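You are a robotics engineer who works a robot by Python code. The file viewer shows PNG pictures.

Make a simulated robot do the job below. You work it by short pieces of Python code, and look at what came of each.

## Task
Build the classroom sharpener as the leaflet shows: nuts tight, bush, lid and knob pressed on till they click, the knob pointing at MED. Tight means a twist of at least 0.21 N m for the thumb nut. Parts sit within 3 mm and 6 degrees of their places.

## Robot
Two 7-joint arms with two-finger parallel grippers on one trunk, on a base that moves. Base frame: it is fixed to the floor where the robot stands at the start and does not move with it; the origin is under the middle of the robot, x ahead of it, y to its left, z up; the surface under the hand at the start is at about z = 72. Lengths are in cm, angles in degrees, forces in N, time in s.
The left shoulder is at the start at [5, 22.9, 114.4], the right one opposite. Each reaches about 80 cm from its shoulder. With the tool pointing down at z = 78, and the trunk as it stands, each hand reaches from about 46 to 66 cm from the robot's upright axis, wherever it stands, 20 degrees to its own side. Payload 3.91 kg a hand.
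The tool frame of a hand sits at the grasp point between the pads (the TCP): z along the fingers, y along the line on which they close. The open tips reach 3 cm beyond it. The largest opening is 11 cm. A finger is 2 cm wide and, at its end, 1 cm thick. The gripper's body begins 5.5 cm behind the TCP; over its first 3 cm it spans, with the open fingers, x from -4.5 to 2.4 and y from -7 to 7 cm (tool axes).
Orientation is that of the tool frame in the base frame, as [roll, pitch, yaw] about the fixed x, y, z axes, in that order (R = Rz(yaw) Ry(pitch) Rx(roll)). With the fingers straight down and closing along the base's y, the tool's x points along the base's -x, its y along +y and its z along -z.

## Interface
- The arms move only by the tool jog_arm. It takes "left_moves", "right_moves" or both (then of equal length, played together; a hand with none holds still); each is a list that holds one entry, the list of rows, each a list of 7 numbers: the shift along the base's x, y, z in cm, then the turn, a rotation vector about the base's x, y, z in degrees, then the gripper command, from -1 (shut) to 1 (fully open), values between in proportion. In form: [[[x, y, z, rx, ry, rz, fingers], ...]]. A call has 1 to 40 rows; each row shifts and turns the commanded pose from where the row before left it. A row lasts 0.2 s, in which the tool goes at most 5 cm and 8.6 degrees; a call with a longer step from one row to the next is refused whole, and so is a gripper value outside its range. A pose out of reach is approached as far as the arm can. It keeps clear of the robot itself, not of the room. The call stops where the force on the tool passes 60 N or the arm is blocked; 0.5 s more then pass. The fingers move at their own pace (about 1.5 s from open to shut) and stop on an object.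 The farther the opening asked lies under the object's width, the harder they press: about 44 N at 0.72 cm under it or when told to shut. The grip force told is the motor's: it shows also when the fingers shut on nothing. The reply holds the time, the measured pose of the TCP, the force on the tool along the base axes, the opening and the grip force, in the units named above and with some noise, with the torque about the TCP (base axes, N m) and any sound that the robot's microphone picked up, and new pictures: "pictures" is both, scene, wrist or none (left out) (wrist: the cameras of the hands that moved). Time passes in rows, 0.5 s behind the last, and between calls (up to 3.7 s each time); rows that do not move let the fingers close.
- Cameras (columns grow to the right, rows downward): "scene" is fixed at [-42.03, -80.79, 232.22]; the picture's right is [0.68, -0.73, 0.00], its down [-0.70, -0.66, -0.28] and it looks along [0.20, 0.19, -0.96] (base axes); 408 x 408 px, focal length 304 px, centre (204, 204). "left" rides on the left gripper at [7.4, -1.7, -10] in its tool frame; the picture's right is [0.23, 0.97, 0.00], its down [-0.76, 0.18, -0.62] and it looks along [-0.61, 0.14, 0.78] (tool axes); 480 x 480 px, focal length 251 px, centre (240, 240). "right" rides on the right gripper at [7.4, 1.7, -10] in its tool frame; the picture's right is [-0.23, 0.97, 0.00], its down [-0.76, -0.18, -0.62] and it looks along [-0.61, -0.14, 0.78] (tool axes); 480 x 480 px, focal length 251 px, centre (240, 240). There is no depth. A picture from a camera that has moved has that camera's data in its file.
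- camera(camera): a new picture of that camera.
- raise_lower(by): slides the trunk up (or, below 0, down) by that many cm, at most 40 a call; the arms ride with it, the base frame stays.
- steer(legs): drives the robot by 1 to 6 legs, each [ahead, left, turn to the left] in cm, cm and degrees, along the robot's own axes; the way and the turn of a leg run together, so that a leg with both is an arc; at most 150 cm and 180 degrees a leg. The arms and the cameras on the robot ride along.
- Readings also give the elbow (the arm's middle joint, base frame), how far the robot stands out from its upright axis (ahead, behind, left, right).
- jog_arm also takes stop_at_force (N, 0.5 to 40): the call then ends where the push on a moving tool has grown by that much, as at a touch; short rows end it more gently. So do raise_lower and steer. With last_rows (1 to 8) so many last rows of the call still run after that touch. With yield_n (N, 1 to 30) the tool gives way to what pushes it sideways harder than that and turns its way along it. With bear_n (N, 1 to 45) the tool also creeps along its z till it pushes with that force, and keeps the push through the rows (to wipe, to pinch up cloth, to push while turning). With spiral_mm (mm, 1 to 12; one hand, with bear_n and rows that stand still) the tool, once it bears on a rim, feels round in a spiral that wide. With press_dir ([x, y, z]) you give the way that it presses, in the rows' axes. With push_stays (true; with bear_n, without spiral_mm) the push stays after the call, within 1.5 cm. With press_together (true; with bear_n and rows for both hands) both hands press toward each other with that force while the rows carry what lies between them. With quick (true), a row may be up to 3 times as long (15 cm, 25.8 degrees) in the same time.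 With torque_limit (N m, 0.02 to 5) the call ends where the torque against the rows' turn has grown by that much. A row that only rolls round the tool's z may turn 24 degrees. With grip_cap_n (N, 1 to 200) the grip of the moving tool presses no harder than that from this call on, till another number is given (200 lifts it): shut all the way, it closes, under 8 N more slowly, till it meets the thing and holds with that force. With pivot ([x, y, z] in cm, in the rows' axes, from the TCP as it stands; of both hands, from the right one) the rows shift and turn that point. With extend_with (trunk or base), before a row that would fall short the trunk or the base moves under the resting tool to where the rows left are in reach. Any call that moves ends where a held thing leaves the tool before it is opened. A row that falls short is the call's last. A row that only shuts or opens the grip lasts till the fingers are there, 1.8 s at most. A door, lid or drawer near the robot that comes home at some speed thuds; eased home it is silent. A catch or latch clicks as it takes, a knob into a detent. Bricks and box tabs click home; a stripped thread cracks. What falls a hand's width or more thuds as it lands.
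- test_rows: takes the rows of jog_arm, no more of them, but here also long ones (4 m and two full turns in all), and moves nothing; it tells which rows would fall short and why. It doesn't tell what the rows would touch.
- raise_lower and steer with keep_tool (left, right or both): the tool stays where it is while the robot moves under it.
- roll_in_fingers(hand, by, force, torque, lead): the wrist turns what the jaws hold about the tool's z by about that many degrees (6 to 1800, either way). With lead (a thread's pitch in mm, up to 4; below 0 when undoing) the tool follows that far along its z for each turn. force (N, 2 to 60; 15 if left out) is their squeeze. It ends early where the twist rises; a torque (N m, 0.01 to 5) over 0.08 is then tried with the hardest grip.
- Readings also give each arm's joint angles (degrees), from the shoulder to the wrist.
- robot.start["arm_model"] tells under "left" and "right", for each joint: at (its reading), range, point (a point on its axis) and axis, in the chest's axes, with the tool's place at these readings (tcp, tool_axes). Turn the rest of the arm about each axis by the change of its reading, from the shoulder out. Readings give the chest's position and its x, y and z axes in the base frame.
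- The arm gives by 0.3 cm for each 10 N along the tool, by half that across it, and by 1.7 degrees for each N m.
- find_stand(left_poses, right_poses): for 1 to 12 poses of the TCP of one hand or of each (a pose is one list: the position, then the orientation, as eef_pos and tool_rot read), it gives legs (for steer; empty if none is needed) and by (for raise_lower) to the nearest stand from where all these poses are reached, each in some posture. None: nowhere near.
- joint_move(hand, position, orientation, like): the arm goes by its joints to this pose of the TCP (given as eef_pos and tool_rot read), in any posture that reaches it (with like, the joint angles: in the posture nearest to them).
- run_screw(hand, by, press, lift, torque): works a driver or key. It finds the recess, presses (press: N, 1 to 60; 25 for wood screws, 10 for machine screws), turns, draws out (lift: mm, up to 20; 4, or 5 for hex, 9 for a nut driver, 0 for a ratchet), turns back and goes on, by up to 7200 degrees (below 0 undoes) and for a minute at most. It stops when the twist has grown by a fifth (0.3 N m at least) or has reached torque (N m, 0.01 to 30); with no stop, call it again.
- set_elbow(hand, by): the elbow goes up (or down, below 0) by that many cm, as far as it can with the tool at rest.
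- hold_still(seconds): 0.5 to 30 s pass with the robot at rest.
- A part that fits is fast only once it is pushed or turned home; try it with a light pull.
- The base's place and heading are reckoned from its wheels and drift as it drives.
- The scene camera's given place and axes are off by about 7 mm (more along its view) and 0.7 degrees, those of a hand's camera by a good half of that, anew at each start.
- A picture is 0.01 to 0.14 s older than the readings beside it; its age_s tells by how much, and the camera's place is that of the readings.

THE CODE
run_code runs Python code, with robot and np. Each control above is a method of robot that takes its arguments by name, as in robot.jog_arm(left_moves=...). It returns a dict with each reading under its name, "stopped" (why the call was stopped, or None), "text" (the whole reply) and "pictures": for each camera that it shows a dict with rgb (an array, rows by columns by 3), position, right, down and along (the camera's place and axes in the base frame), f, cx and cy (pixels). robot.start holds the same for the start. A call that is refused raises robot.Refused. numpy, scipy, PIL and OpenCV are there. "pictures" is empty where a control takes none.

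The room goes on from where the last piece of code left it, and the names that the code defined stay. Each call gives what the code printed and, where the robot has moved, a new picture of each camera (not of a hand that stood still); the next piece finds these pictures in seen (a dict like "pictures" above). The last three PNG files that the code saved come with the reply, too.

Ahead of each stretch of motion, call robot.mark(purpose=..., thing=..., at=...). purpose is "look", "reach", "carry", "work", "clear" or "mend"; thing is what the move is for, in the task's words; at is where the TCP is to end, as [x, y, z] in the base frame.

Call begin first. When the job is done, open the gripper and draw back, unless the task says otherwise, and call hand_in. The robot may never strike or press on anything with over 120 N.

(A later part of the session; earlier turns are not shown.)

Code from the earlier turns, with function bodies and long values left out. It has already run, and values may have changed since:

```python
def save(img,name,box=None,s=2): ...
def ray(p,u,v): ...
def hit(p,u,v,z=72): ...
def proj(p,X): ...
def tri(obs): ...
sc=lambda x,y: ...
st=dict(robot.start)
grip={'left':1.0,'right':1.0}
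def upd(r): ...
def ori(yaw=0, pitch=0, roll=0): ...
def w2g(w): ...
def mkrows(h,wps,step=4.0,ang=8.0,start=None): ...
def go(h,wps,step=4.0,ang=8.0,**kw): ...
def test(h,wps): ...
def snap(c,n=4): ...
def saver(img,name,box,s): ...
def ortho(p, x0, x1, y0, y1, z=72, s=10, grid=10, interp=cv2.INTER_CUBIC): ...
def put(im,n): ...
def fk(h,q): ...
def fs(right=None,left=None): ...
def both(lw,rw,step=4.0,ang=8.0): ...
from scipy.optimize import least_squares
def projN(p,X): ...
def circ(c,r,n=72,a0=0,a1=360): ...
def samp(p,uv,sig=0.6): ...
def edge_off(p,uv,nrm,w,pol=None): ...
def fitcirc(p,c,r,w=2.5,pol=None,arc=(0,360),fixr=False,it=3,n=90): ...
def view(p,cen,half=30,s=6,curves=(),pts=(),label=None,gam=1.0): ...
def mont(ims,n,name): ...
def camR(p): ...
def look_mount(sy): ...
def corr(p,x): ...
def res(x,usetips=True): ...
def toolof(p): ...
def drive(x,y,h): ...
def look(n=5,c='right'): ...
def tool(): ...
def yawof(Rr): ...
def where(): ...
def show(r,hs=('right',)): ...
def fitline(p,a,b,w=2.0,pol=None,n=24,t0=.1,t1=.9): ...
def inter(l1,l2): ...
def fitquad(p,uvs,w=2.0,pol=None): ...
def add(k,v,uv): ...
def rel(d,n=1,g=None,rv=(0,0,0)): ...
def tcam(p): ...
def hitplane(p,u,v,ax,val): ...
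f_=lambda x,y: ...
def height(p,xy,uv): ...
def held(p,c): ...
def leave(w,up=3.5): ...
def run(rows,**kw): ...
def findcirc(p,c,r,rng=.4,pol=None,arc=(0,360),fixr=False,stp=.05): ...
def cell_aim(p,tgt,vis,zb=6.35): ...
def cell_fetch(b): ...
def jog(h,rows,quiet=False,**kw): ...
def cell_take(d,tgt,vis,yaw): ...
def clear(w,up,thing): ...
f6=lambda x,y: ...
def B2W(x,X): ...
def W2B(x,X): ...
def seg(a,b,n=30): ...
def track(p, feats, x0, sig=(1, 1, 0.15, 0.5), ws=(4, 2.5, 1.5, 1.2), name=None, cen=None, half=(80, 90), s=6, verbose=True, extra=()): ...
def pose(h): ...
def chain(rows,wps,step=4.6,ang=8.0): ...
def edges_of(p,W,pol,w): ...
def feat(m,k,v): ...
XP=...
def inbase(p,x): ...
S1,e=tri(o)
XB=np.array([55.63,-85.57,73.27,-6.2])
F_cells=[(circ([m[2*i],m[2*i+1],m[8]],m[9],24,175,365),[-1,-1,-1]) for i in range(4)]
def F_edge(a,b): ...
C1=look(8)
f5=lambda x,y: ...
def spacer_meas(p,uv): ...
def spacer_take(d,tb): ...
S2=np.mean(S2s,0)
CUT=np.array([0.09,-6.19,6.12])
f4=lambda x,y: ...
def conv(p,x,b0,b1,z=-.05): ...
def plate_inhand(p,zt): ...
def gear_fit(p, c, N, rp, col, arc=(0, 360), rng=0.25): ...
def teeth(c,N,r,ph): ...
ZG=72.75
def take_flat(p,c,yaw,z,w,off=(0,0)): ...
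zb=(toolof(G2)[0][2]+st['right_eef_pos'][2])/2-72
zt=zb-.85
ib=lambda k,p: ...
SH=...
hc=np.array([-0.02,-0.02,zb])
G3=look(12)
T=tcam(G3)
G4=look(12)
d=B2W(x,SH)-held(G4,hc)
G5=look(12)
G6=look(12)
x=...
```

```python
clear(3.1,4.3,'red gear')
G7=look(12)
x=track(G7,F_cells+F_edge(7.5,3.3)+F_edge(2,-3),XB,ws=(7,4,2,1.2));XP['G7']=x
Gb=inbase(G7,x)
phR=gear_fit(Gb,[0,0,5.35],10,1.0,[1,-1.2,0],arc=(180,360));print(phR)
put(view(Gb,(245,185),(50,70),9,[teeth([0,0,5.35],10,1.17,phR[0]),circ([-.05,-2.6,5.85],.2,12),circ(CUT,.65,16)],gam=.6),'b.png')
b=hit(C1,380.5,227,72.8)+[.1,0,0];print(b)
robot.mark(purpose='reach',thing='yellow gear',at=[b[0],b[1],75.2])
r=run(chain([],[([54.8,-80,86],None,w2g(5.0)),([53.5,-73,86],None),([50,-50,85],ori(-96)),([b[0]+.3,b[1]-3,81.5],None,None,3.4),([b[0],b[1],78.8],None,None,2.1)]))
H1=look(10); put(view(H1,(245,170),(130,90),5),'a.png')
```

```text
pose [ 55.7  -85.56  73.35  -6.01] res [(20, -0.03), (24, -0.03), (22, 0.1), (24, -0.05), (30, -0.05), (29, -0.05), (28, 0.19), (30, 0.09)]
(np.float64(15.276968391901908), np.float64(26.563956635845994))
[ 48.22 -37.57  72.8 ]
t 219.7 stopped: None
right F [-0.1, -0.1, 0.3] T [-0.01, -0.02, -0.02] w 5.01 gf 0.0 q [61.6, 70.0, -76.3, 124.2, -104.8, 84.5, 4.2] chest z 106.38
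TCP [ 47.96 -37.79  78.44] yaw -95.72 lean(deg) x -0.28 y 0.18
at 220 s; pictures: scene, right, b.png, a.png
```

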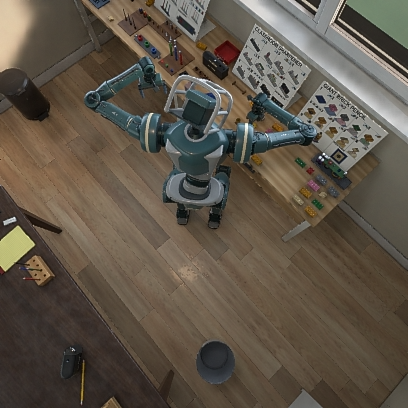

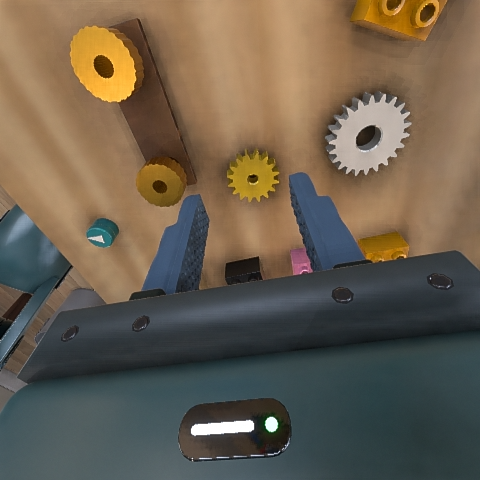

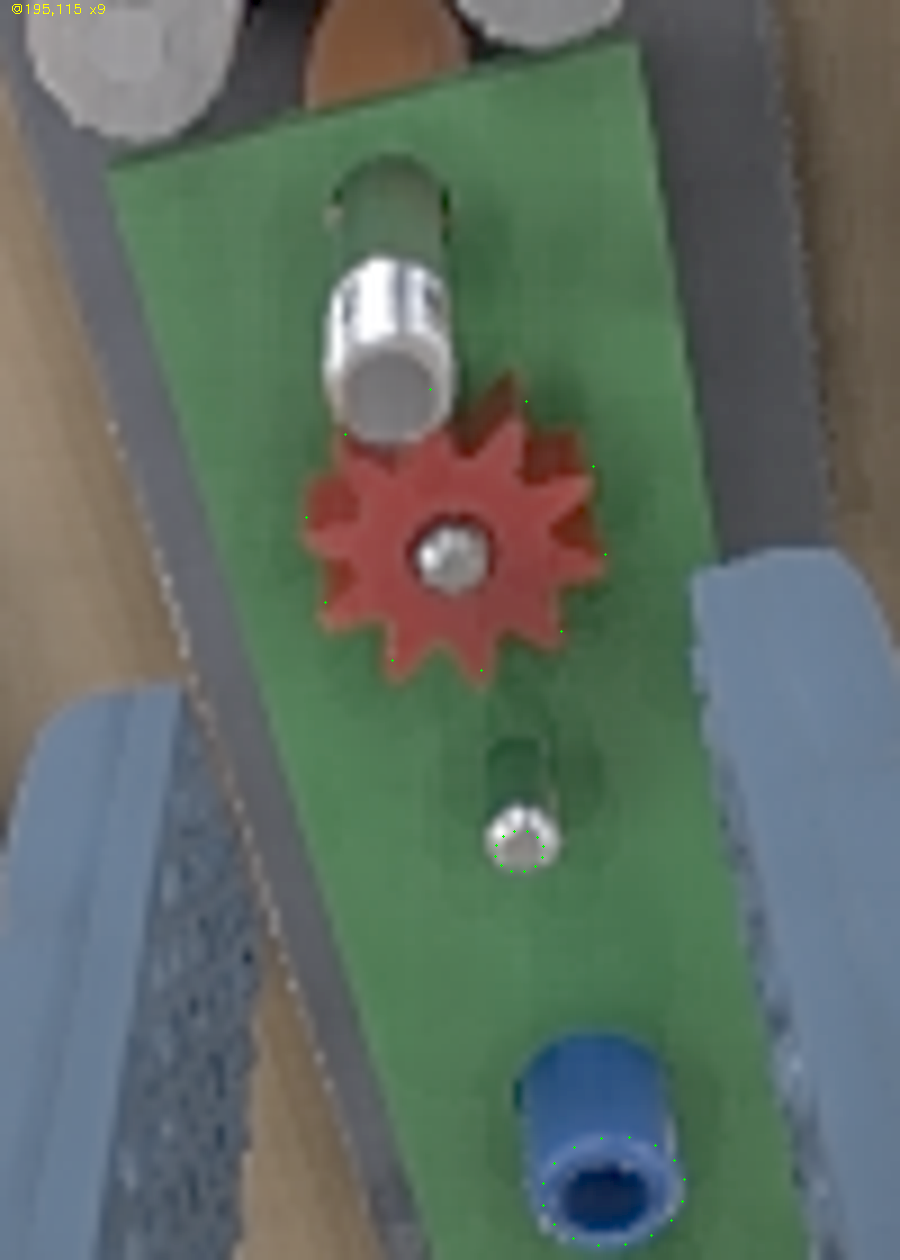

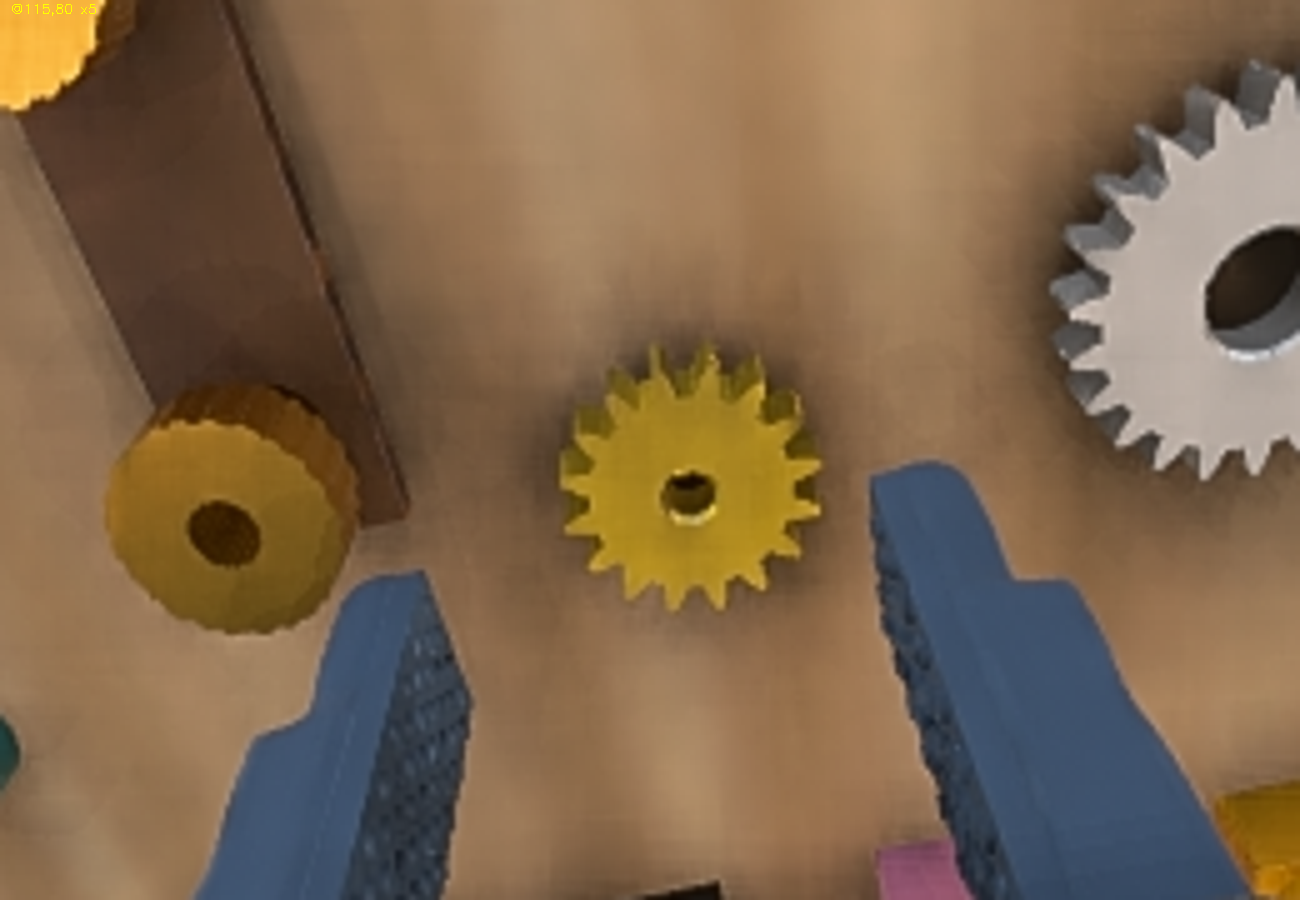

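```python
f5=lambda x,y:(115+x/5,80+y/5)
c,r_,e=fitcirc(H1,hit(H1,*f5(689,496),ZG),.33,w=1.5,pol=[1,1,0]);print(c,r_,e)
tips=[(820,464),(818,514),(799,556),(766,589),(722,609),(672,609),(626,597),(590,569),(565,530),(561,482),(578,437)]
Tp=np.array([hit(H1,*f5(u,v),ZG) for u,v in tips]);s_=least_squares(lambda z:np.linalg.norm(Tp[:,:2]-z[:2],axis=1)-z[2],[c[0],c[1],1.7]);print(s_.x)
cg=np.r_[s_.x[:2],ZG];ph=np.degrees(np.angle(np.exp(16j*np.arctan2(*(Tp-cg).T[1::-1])).mean()))/16;print(ph)
print('rack corner',hit(H1,*f5(409,515),72.3),'nut',hit(H1,*f5(224,534),75.0),hit(H1,103.5,66,75.0))
cands=[(ph+11.25+22.5*k)-180 for k in range(2,7)];print(cands)
Gb=inbase(G7,XP['G7'])
tr=np.array([hit(Gb,195+u/9,115+v/9,5.45) for u,v in [(602,570),(556,648),(483,690),(398,684),(324,628),(304,540)]]);s2=least_squares(lambda z:np.linalg.norm(tr[:,:2]-z[:2],axis=1)-z[2],[0,0,1.17]);print('red',s2.x,np.degrees(np.arctan2(*(tr[:,:2]-s2.x[:2]).T[::-1])))
PIN=hit(Gb,195+522/9,115+848/9,5.85);print('pin',PIN,tri([(Gb,195+522/9,115+848/9),(inbase(G6,track(G6,F_cells+F_edge(7.5,3.3),XB,ws=(7,4,2,1.2),verbose=False)),195+548/9,110+1207/9)]))
```

```text
[ 48.42 -37.87  72.75] 0.311651098319798 0.1466566450283691
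[ 48.4  -37.92   1.75]
-3.240285222952072
rack corner [ 44.55 -37.11  72.3 ] nut [ 43.28 -35.58  75.  ] [ 43.89 -29.61  75.  ]
[np.float64(-126.99028522295207), np.float64(-104.49028522295207), np.float64(-81.99028522295207), np.float64(-59.49028522295207), np.float64(-36.99028522295208)]
red [-0.07 -0.12  1.16] [ -18.41  -55.74  -90.11 -124.44 -162.72  159.54]
pin [-0.02 -2.57  5.85] (array([-0.07, -2.68,  5.67]), [array([-0.4,  0. ]), array([ 0.5, -0. ])])
at 220 s; pictures: none, as the robot has not moved
```

```python
grip['right']=w2g(4.4)
r=take_flat(H1,[48.41,-37.90],-82,75.2,2.7)
H2=look(10);T=tcam(H2)
zb=(toolof(H2)[0][2]+st['right_eef_pos'][2])/2-72; zt=zb-.85
c,r_,e=findcirc(T,[0,0,zt],.32,rng=.3,pol=[1,1,0]);print(c,r_,e,zb)
ph=gear_fit(T,c,16,1.6,[0,1,-1.5],arc=(135,225));print(ph)
put(view(T,c,45,9,[teeth(c,16,1.77,ph[0]),circ(c,r_,16),teeth(c+[0,0,.85],16,1.77,ph[0])]),'b.png')
hc=np.array([c[0]-.02,-0.02,zb]);PIN=np.array([-0.04,-2.62,5.77])
if 3.1<st['right_gripper_width']<3.6:
    t=B2W(XB,PIN)-ori(-96.2).apply(hc)
    robot.mark(purpose='carry',thing='yellow gear',at=[t[0],t[1],81])
    p0=pose('right')[0]
    r=run(chain(rel([0,0,4],1),[(p0+[1,-3,8],None),([52,-58,86.3],None),([t[0]+.5,t[1]+12,86.3],ori(-96.2)),([t[0],t[1]+1.5,86.0],None,None,3.5),([t[0],t[1],t[2]+2.6],None,None,1.2),([t[0],t[1],t[2]+2.0],None,None,.4)]))
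    H3=look(12)
    x=track(H3,F_cells[2:]+F_edge(6,-1)+[(circ(S1,.28,20),[1,1,1])][:0],XB,ws=(7,4,2,1.2),name='a.png',cen=(245,140),half=(70,100),s=7,extra=[circ(S1,.28,16),circ(SH,.2,12),circ(PIN,.2,12)])
    print(B2W(x,PIN)-held(H3,hc))
```

```text
t 221.4 stopped: None
right F [0.2, 0.6, -0.1] T [0.01, -0.01, -0.02] w 3.4 gf 28.7 q [58.8, 68.5, -78.7, 121.1, -108.8, 81.0, -10.0] chest z 106.38
TCP [ 48.31 -37.79  75.34] yaw -82.27 lean(deg) x -0.13 y -0.10
[-0.08 -0.    2.47] 0.322695516966382 0.09810847131933031 3.317166961546974
(np.float64(11.030659132337671), np.float64(37.282163177106014))
t 225.7 stopped: None
right F [0.2, -0.5, -0.2] T [0.01, -0.01, 0.05] w 3.35 gf 42.8 q [68.8, 116.3, -89.9, 72.0, -74.8, 74.9, -95.3] chest z 106.14
TCP [ 55.42 -88.06  84.28] yaw -96.20 lean(deg) x 0.15 y 0.22
pose [ 55.63 -85.51  73.31  -6.16] res [(24, 0.15), (24, -0.04), (29, -0.04), (30, 0.08)]
[-0.09  0.05 -1.88]
at 226 s; pictures: scene, right, b.png, a.png
```

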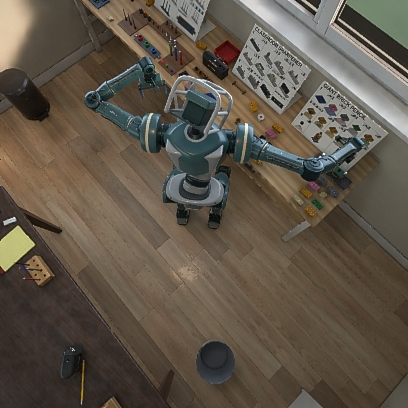

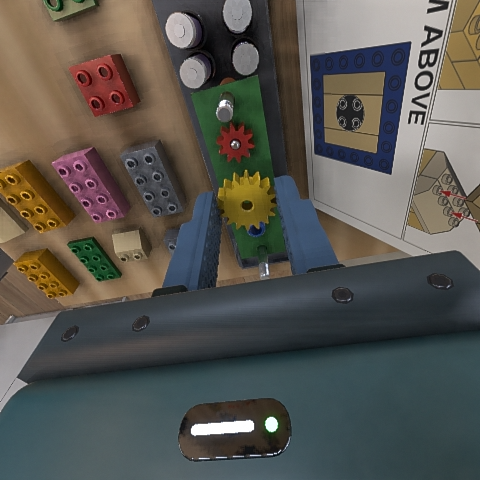

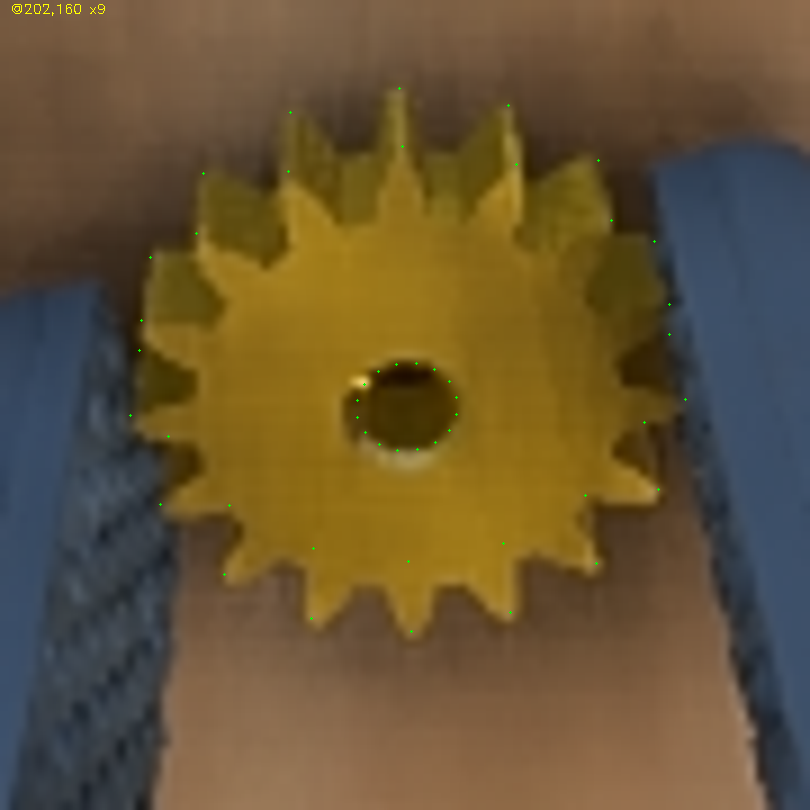

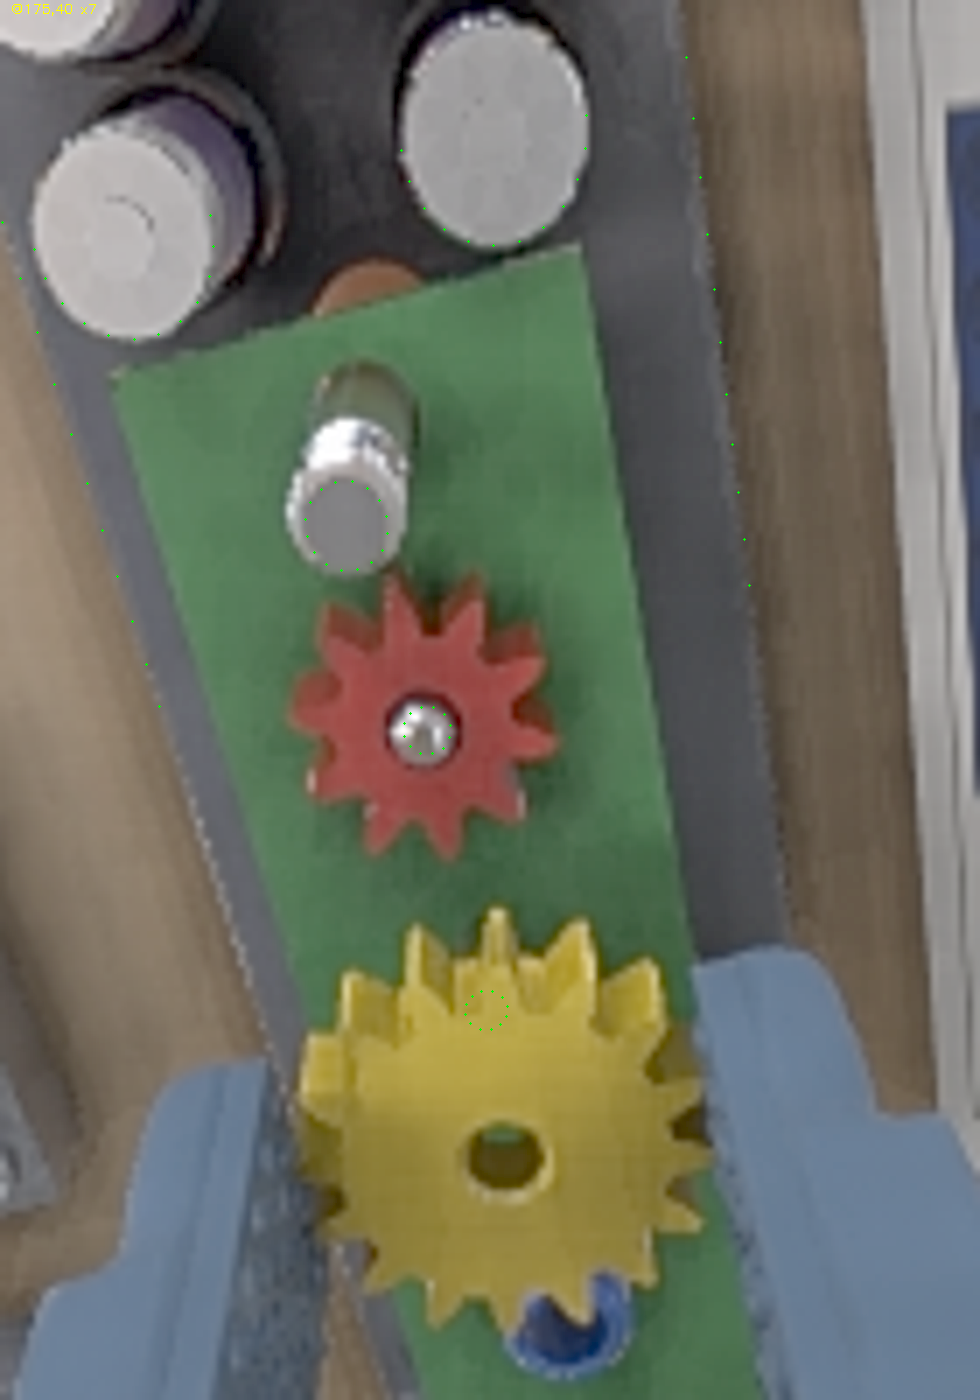

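```python
T=tcam(H3);print('bottom hole far edge',hit(T,175+503/7,40+1141/7,zb));c,r_,e=findcirc(T,[hc[0],0,zt],.32,rng=.15,pol=[1,1,0]);print(c,r_)
robot.mark(purpose='work',thing='yellow gear',at=[55.33,-88.05,81.1])
r=jog('right',rel([-0.08,0.05,-0.8],1)+rel([0,0,-0.7],2))
H4=look(12)
x=track(H4,F_cells[2:]+F_edge(6,-1),XB,ws=(7,4,2,1.2),name='a.png',cen=(235,150),half=(60,85),s=8,extra=[circ(S1,.28,16),circ(SH,.2,12),circ(PIN,.2,12)])
d=B2W(x,PIN)-held(H4,hc);print(d,W2B(x,held(H4,hc)))
```

```text
bottom hole far edge [-0.42 -0.07  3.32]
[-0.08 -0.01  2.47] 0.31937018722856875
t 226.8 stopped: None
right F [0.2, 0.3, -0.5] T [0.01, 0.03, 0.06] w 3.35 gf 43.7 q [72.3, 115.6, -93.9, 71.9, -76.0, 73.4, -94.9] chest z 106.63
TCP [ 55.42 -87.98  82.92] yaw -96.20 lean(deg) x 0.39 y 0.21
pose [ 55.7  -85.54  73.34  -6.02] res [(19, -0.03), (24, -0.06), (29, 0.08), (29, -0.13)]
[-0.02 -0.08 -0.49] [-0.03 -2.54  6.26]
at 227 s; pictures: scene, right, a.png
```

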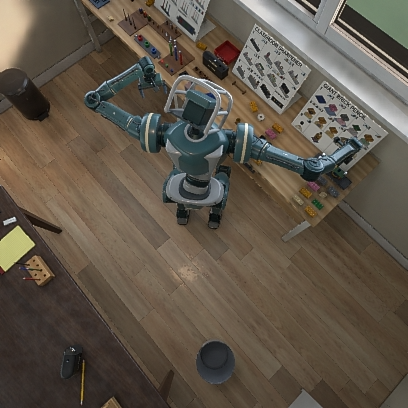

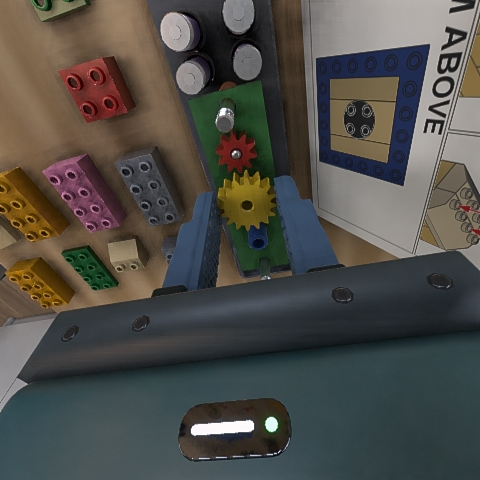

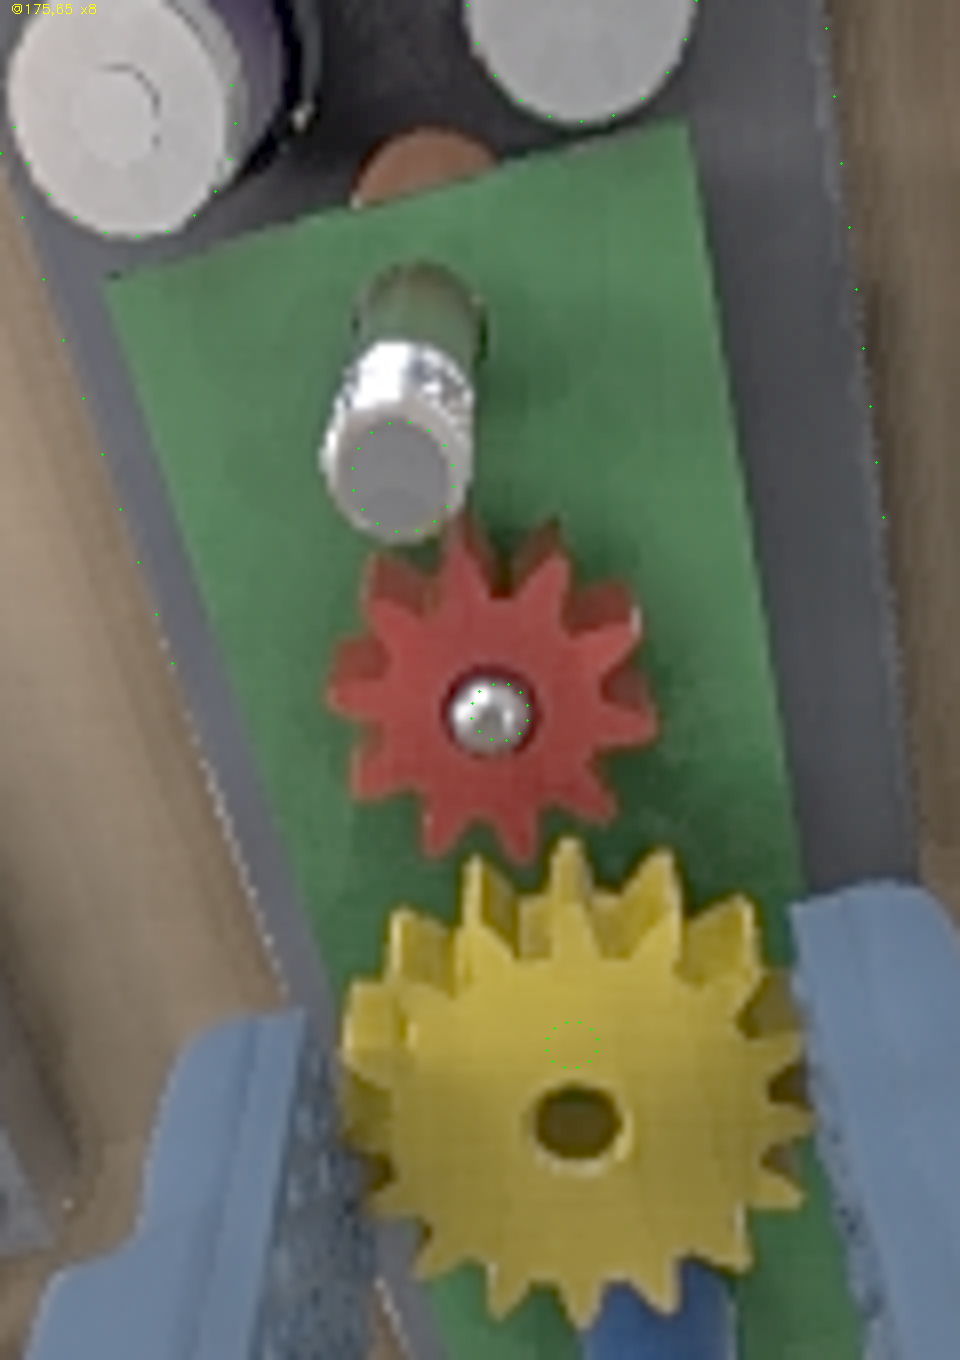

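```python
r=jog('right',rel([-0.05,-0.07,-0.15],1)+rel([0,0,-2.1],11),stop_at_force=7)
H5=look(12)
x=track(H5,F_cells[2:]+F_edge(6,-1),XB,ws=(7,4,2,1.2),name='a.png',cen=(240,175),half=(60,75),s=8,extra=[circ(S1,.28,16),circ(SH,.2,12),circ(PIN,.2,12)])
print(W2B(x,held(H5,hc)))
```

```text
t 229.8 stopped: stopped in row 12 (right hand): the force on the tool changed by as much as was asked; the commanded pose now lies on the row's line, as far along as the tool got
right F [-0.4, 0.8, 3.0] T [-0.04, 0.02, -0.04] w 3.35 gf 43.2 q [72.5, 114.5, -97.4, 71.0, -74.9, 70.4, -95.4] chest z 106.61
  > stopped in row 12 (right hand): the force on the tool changed by as much as was asked; the commanded pose now lies on the row's line, as far along as the tool got
TCP [ 55.38 -88.18  81.16] yaw -96.16 lean(deg) x 0.25 y -0.03
pose [ 55.66 -85.69  73.29  -5.94] res [(18, -0.01), (24, 0.08), (25, 0.04), (29, 0.06)]
[-0.03 -2.61  4.55]
at 230 s; pictures: scene, right, a.png
```

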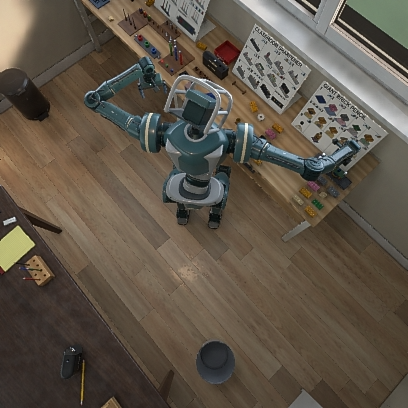

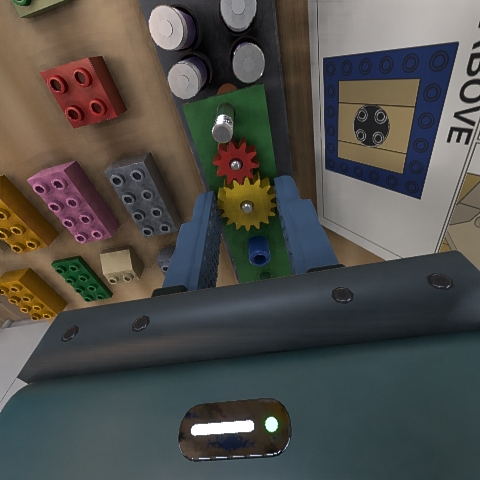

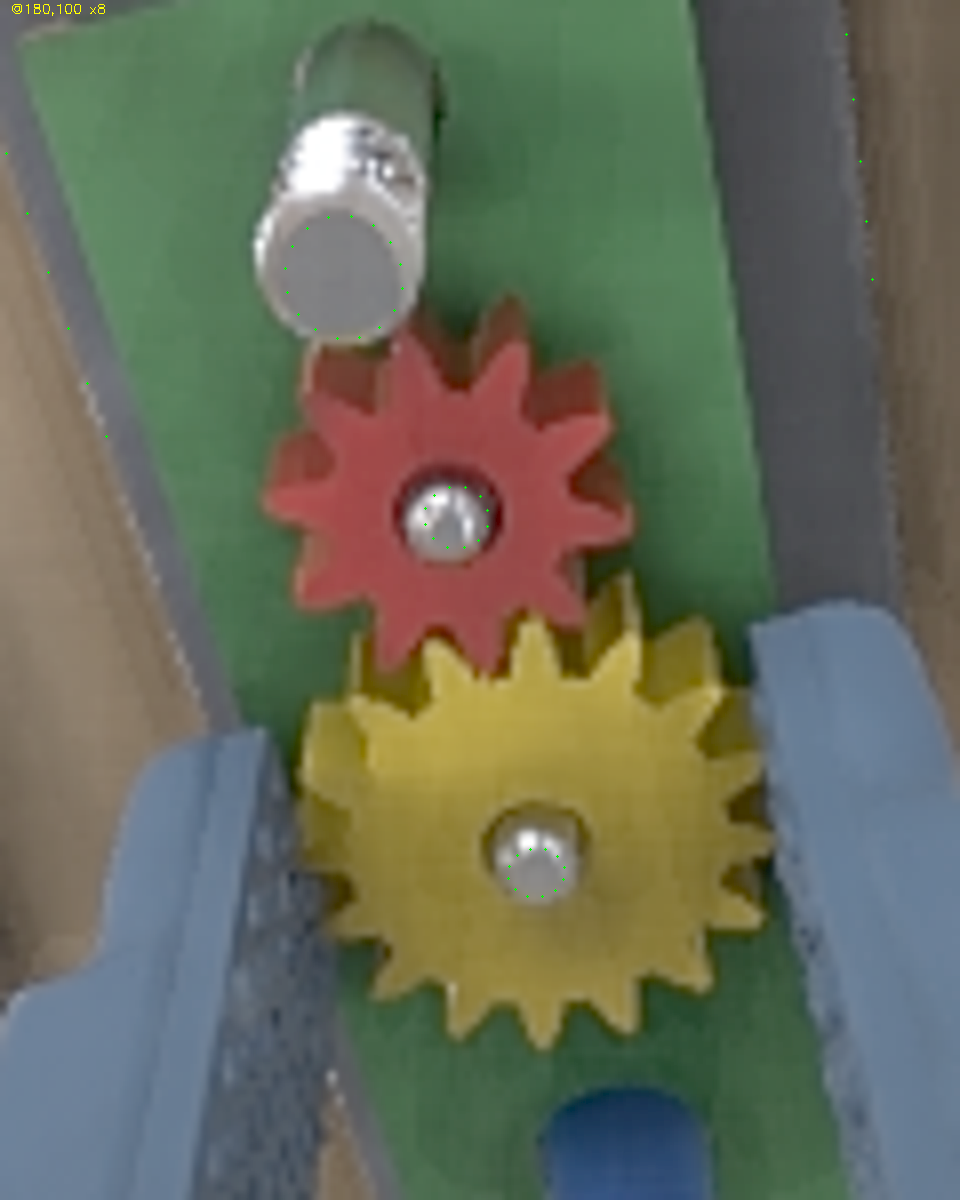

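```python
clear(4.4,4.3,'yellow gear')
H6=look(12)
x=track(H6,F_cells[2:]+F_edge(6,-4),XB,ws=(7,4,2,1.2),name='b.png',cen=(245,180),half=(55,90),s=7,extra=[circ(S1,.28,16),circ(PIN,.2,12),circ(CUT,.65,16),circ(S2,.28,16)]);XP['H6']=x
cw,r_,e=fitcirc(H1,hit(H1,368.5,137,ZG),.72,w=2,pol=[1,1,1]);print(cw,r_,e)
phW=gear_fit(H1,cw,22,2.2,[0,0,1],arc=(200,360));print(phW)
cands=[phW[0]+360/22*k-180 for k in range(3,8)];print(cands)
yw=min(cands,key=lambda a:abs(a+96));b=cw
robot.mark(purpose='reach',thing='white gear',at=[b[0],b[1],75.2])
r=run(chain([],[([55,-80,86],None,w2g(6.0)),([55,-73,86],None),([55.5,-50,85],ori(yw)),([b[0],b[1]-3,81.5],None,None,3.4),([b[0],b[1],78.8],None,None,2.1)]))
I1=look(10)
c,r_,e=findcirc(I1,cw,.72,rng=.4,pol=[1,1,1],arc=(0,180));ph=gear_fit(I1,c,22,2.2,[0,0,1],arc=(190,350));print(c,r_,e,ph)
put(view(I1,c,(60,50),9,[teeth(c,22,2.37,ph[0]),circ(c,r_,24)]),'a.png')
```

```text
pose [ 55.6  -85.58  73.3   -6.26] res [(22, -0.04), (24, 0.02), (30, -0.05), (29, -0.03)]
[ 55.78 -37.58  72.75] 0.7228769398165283 0.07597620922969298
(np.float64(3.228852324870679), np.float64(82.60468758788664))
[np.float64(-127.68023858422023), np.float64(-111.31660222058387), np.float64(-94.95296585694751), np.float64(-78.58932949331114), np.float64(-62.22569312967478)]
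t 234.6 stopped: None
right F [-0.4, 0.5, -0.2] T [0.0, -0.02, 0.01] w 5.98 gf 0.1 q [63.2, 66.6, -73.9, 107.3, -102.5, 85.0, -10.5] chest z 106.74
TCP [ 56.07 -37.77  78.51] yaw -94.91 lean(deg) x -0.04 y -0.01
[ 55.85 -37.54  72.75] 0.7214724136259886 0.19937417510285776 (np.float64(2.8369274032017207), np.float64(73.42079866300156))
at 235 s; pictures: scene, right, b.png, a.png
```

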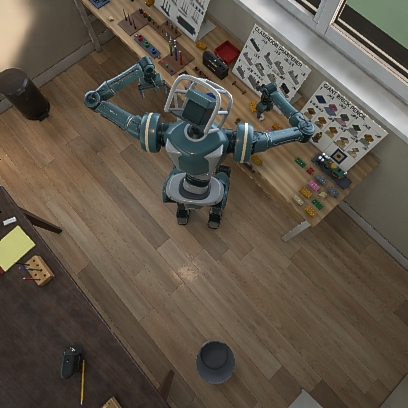

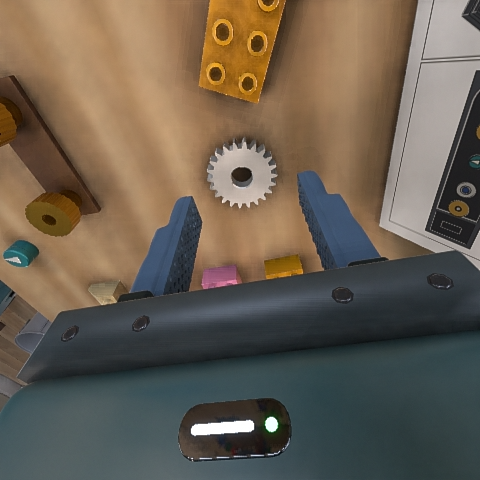

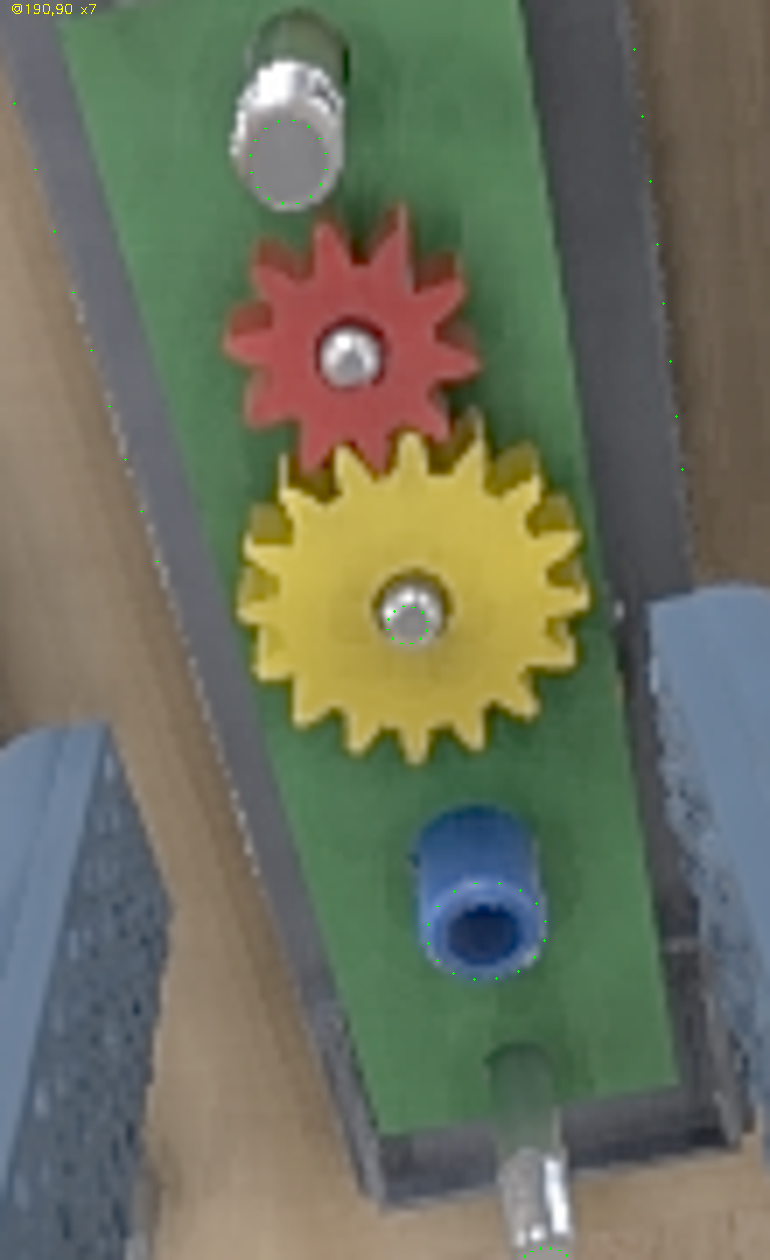

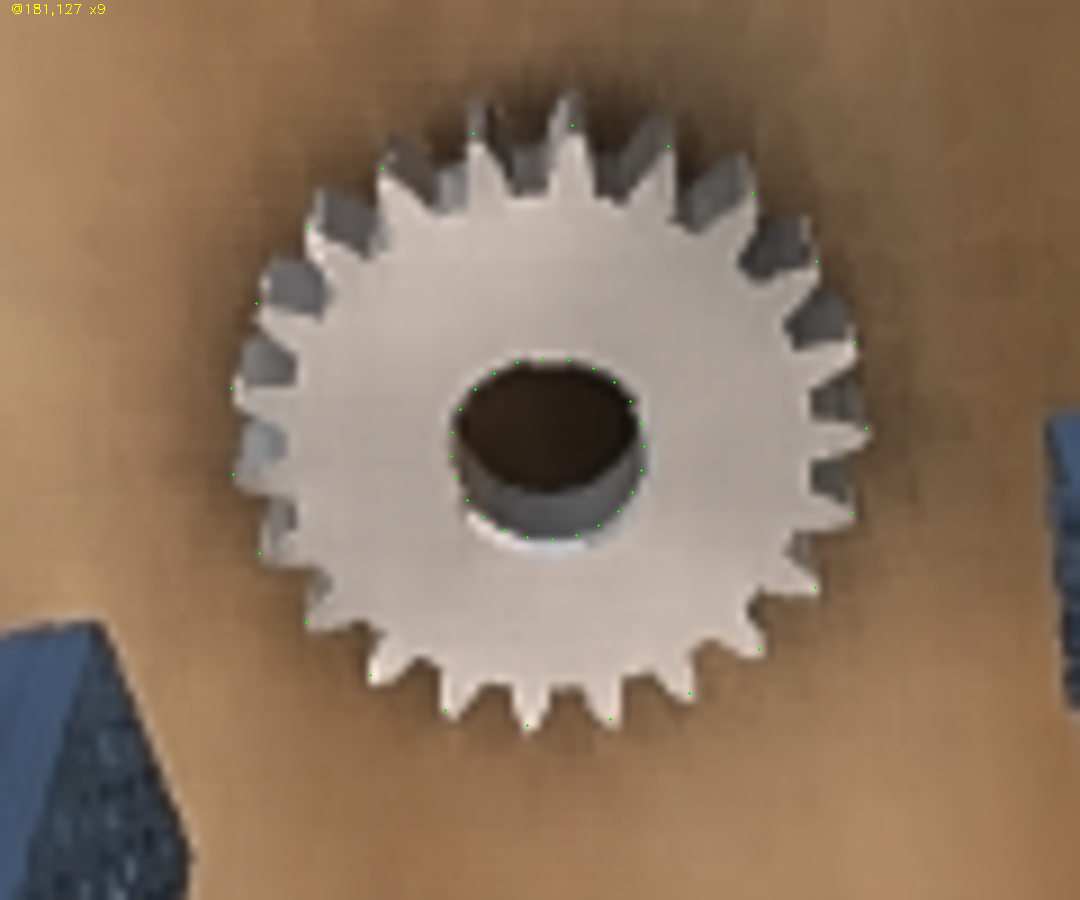

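```python
r=take_flat(I1,[55.85,-37.57],-95.3,75.2,3.9)
I2=look(10);T=tcam(I2)
zb=(toolof(I2)[0][2]+st['right_eef_pos'][2])/2-72; zt=zb-.85
c,r_,e=findcirc(T,[0,0,zt],.72,rng=.3,pol=[1,1,1],arc=(-90,90),fixr=True);print(c,r_,e,zb)
c2,r2,e=findcirc(T,[0,0,zb],.72,rng=.3,pol=[1,1,1],arc=(120,240),fixr=True);print(c2,r2,e)
ph=gear_fit(T,c,22,2.2,[0,0,1],arc=(130,228));print(ph)
put(view(T,c,55,8,[teeth(c,22,2.37,ph[0]),circ(c,r_,16),circ(c2,r2,16)]),'b.png')
hc=np.array([(c[0]+c2[0])/2-.02,-0.02,zb]);CUT2=np.array([0.03,-6.31,6.05])
if 4.3<st['right_gripper_width']<4.8:
    t=B2W(XB,CUT2)-ori(-96.2).apply(hc)
    robot.mark(purpose='carry',thing='white gear',at=[t[0],t[1],81])
    p0=pose('right')[0]
    r=run(chain(rel([0,0,4],1),[(p0+[0,-3,8],None),([55.5,-58,86.3],None),([t[0]+.5,t[1]+14,86.3],ori(-96.2)),([t[0]+.1,t[1]+2,86.0],None,None,4),([t[0],t[1]+.3,t[2]+2.6],None,None,1.2),([t[0],t[1],t[2]+1.2],None,None,.5)]))
    I3=look(12)
    F_s1=[(circ(S1+[-.02,.01,0],.28,20),None)]
    x=track(I3,F_edge(3,-3.5)+[(circ([-.01,0,5.37],.38,20),[1,0,0])],XB,ws=(5,3,2,1.2),name='a.png',cen=(240,130),half=(75,130),s=5.5,extra=[circ(S1,.28,16),circ(SH,.2,12),circ(PIN,.2,12),circ(CUT2,.66,16)])
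    print(B2W(x,CUT2)-held(I3,hc))
```

```text
t 236.2 stopped: None
right F [-0.9, -1.1, 0.7] T [0.01, 0.0, 0.01] w 4.61 gf 28.3 q [59.9, 65.4, -75.4, 106.0, -105.3, 81.1, -9.6] chest z 106.74
TCP [ 55.57 -37.59  75.42] yaw -95.36 lean(deg) x -0.02 y -0.01
[ 0.05 -0.08  2.61] 0.72 0.0865977533211105 3.460901852320262
[ 0.07 -0.01  3.46] 0.72 0.07457728997018277
(np.float64(-1.5005851787265951), np.float64(58.74308151829931))
t 240.9 stopped: None
right F [-0.9, 0.0, -0.7] T [0.01, 0.0, 0.04] w 4.57 gf 42.8 q [72.4, 113.9, -93.7, 62.0, -74.3, 76.2, -103.1] chest z 106.77
TCP [ 54.99 -91.95  84.14] yaw -96.21 lean(deg) x -0.15 y -0.16
pose [ 55.59 -85.69  73.41  -6.29] res [(30, 0.04), (27, -0.04), (16, 0.34)]
[-0.04 -0.04 -1.21]
at 241 s; pictures: scene, right, b.png, a.png
```

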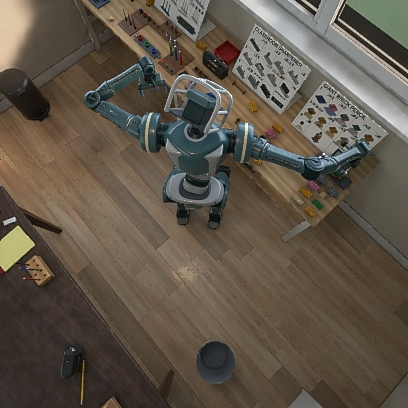

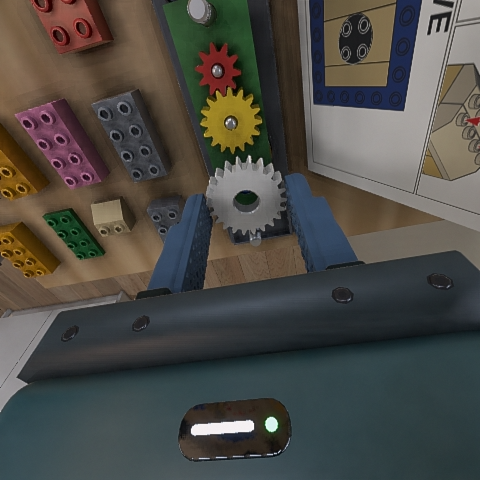

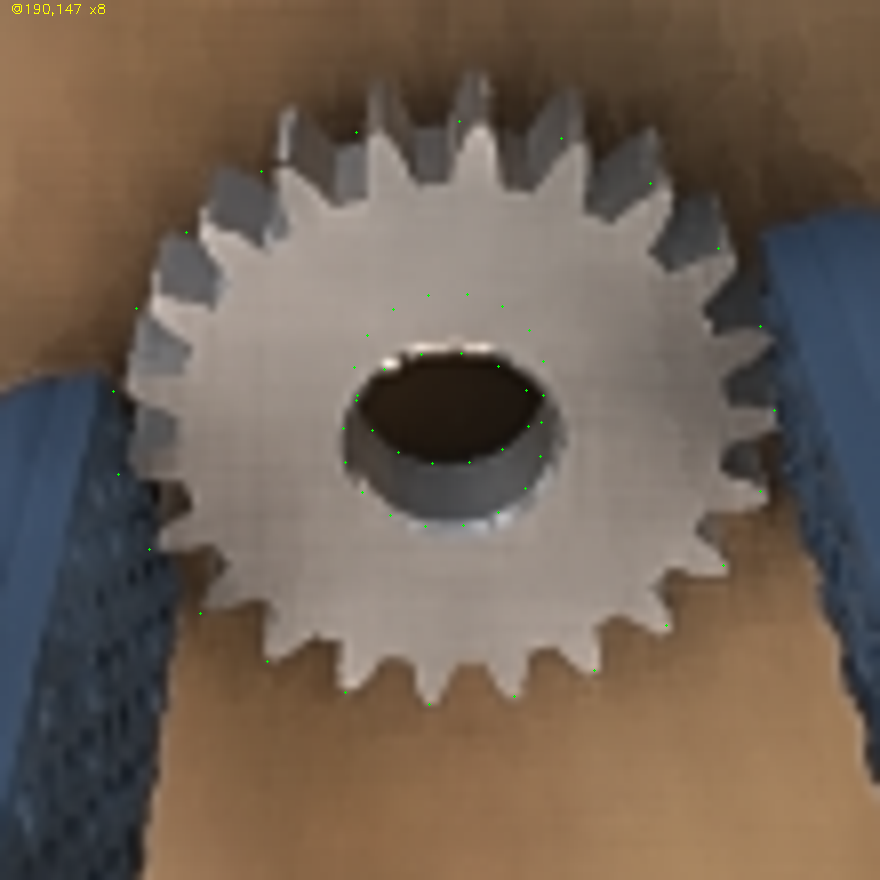

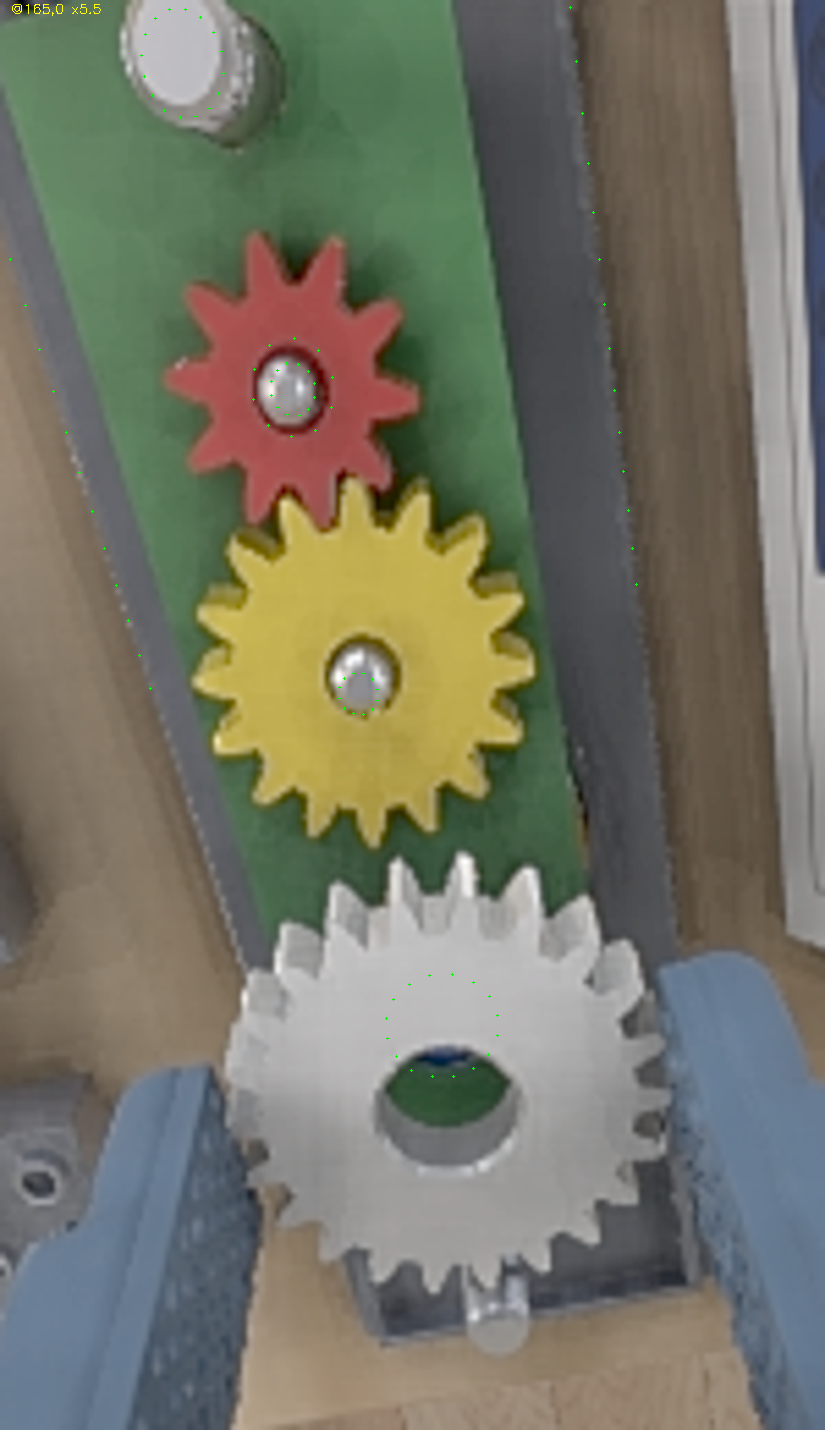

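```python
robot.mark(purpose='work',thing='white gear',at=[54.95,-91.9,81.2])
r=jog('right',rel([-0.03,0.03,-0.7],2)+rel([0,0,-2.65],13),stop_at_force=7)
I4=look(12)
x=track(I4,F_edge(2,-3.5)+[(circ([-.04,-2.6,5.4],.38,20),[1,1,0])],XB,ws=(5,3,2,1.2),name='a.png',cen=(240,160),half=(75,100),s=6.5,extra=[circ(S1,.28,16),circ(SH,.2,12),circ(PIN,.2,12),circ(CUT2,.66,16)])
print(W2B(x,held(I4,hc)),st['right_eef_pos'])
```

```text
t 244.5 stopped: stopped in row 15 (right hand): the force on the tool changed by as much as was asked; the commanded pose now lies on the row's line, as far along as the tool got
right F [0.9, -1.0, 2.8] T [0.05, -0.02, -0.03] w 4.57 gf 43.2 q [73.4, 112.1, -99.9, 60.6, -71.7, 71.6, -104.0] chest z 106.76
  > stopped in row 15 (right hand): the force on the tool changed by as much as was asked; the commanded pose now lies on the row's line, as far along as the tool got
TCP [ 55.16 -91.97  81.14] yaw -96.23 lean(deg) x -0.10 y -0.19
pose [ 55.71 -85.65  73.21  -6.21] res [(29, -0.04), (30, 0.01), (6, 0.25)]
[ 0.11 -6.31  4.46] [55.02, -91.99, 81.36]
at 245 s; pictures: scene, right, a.png
```

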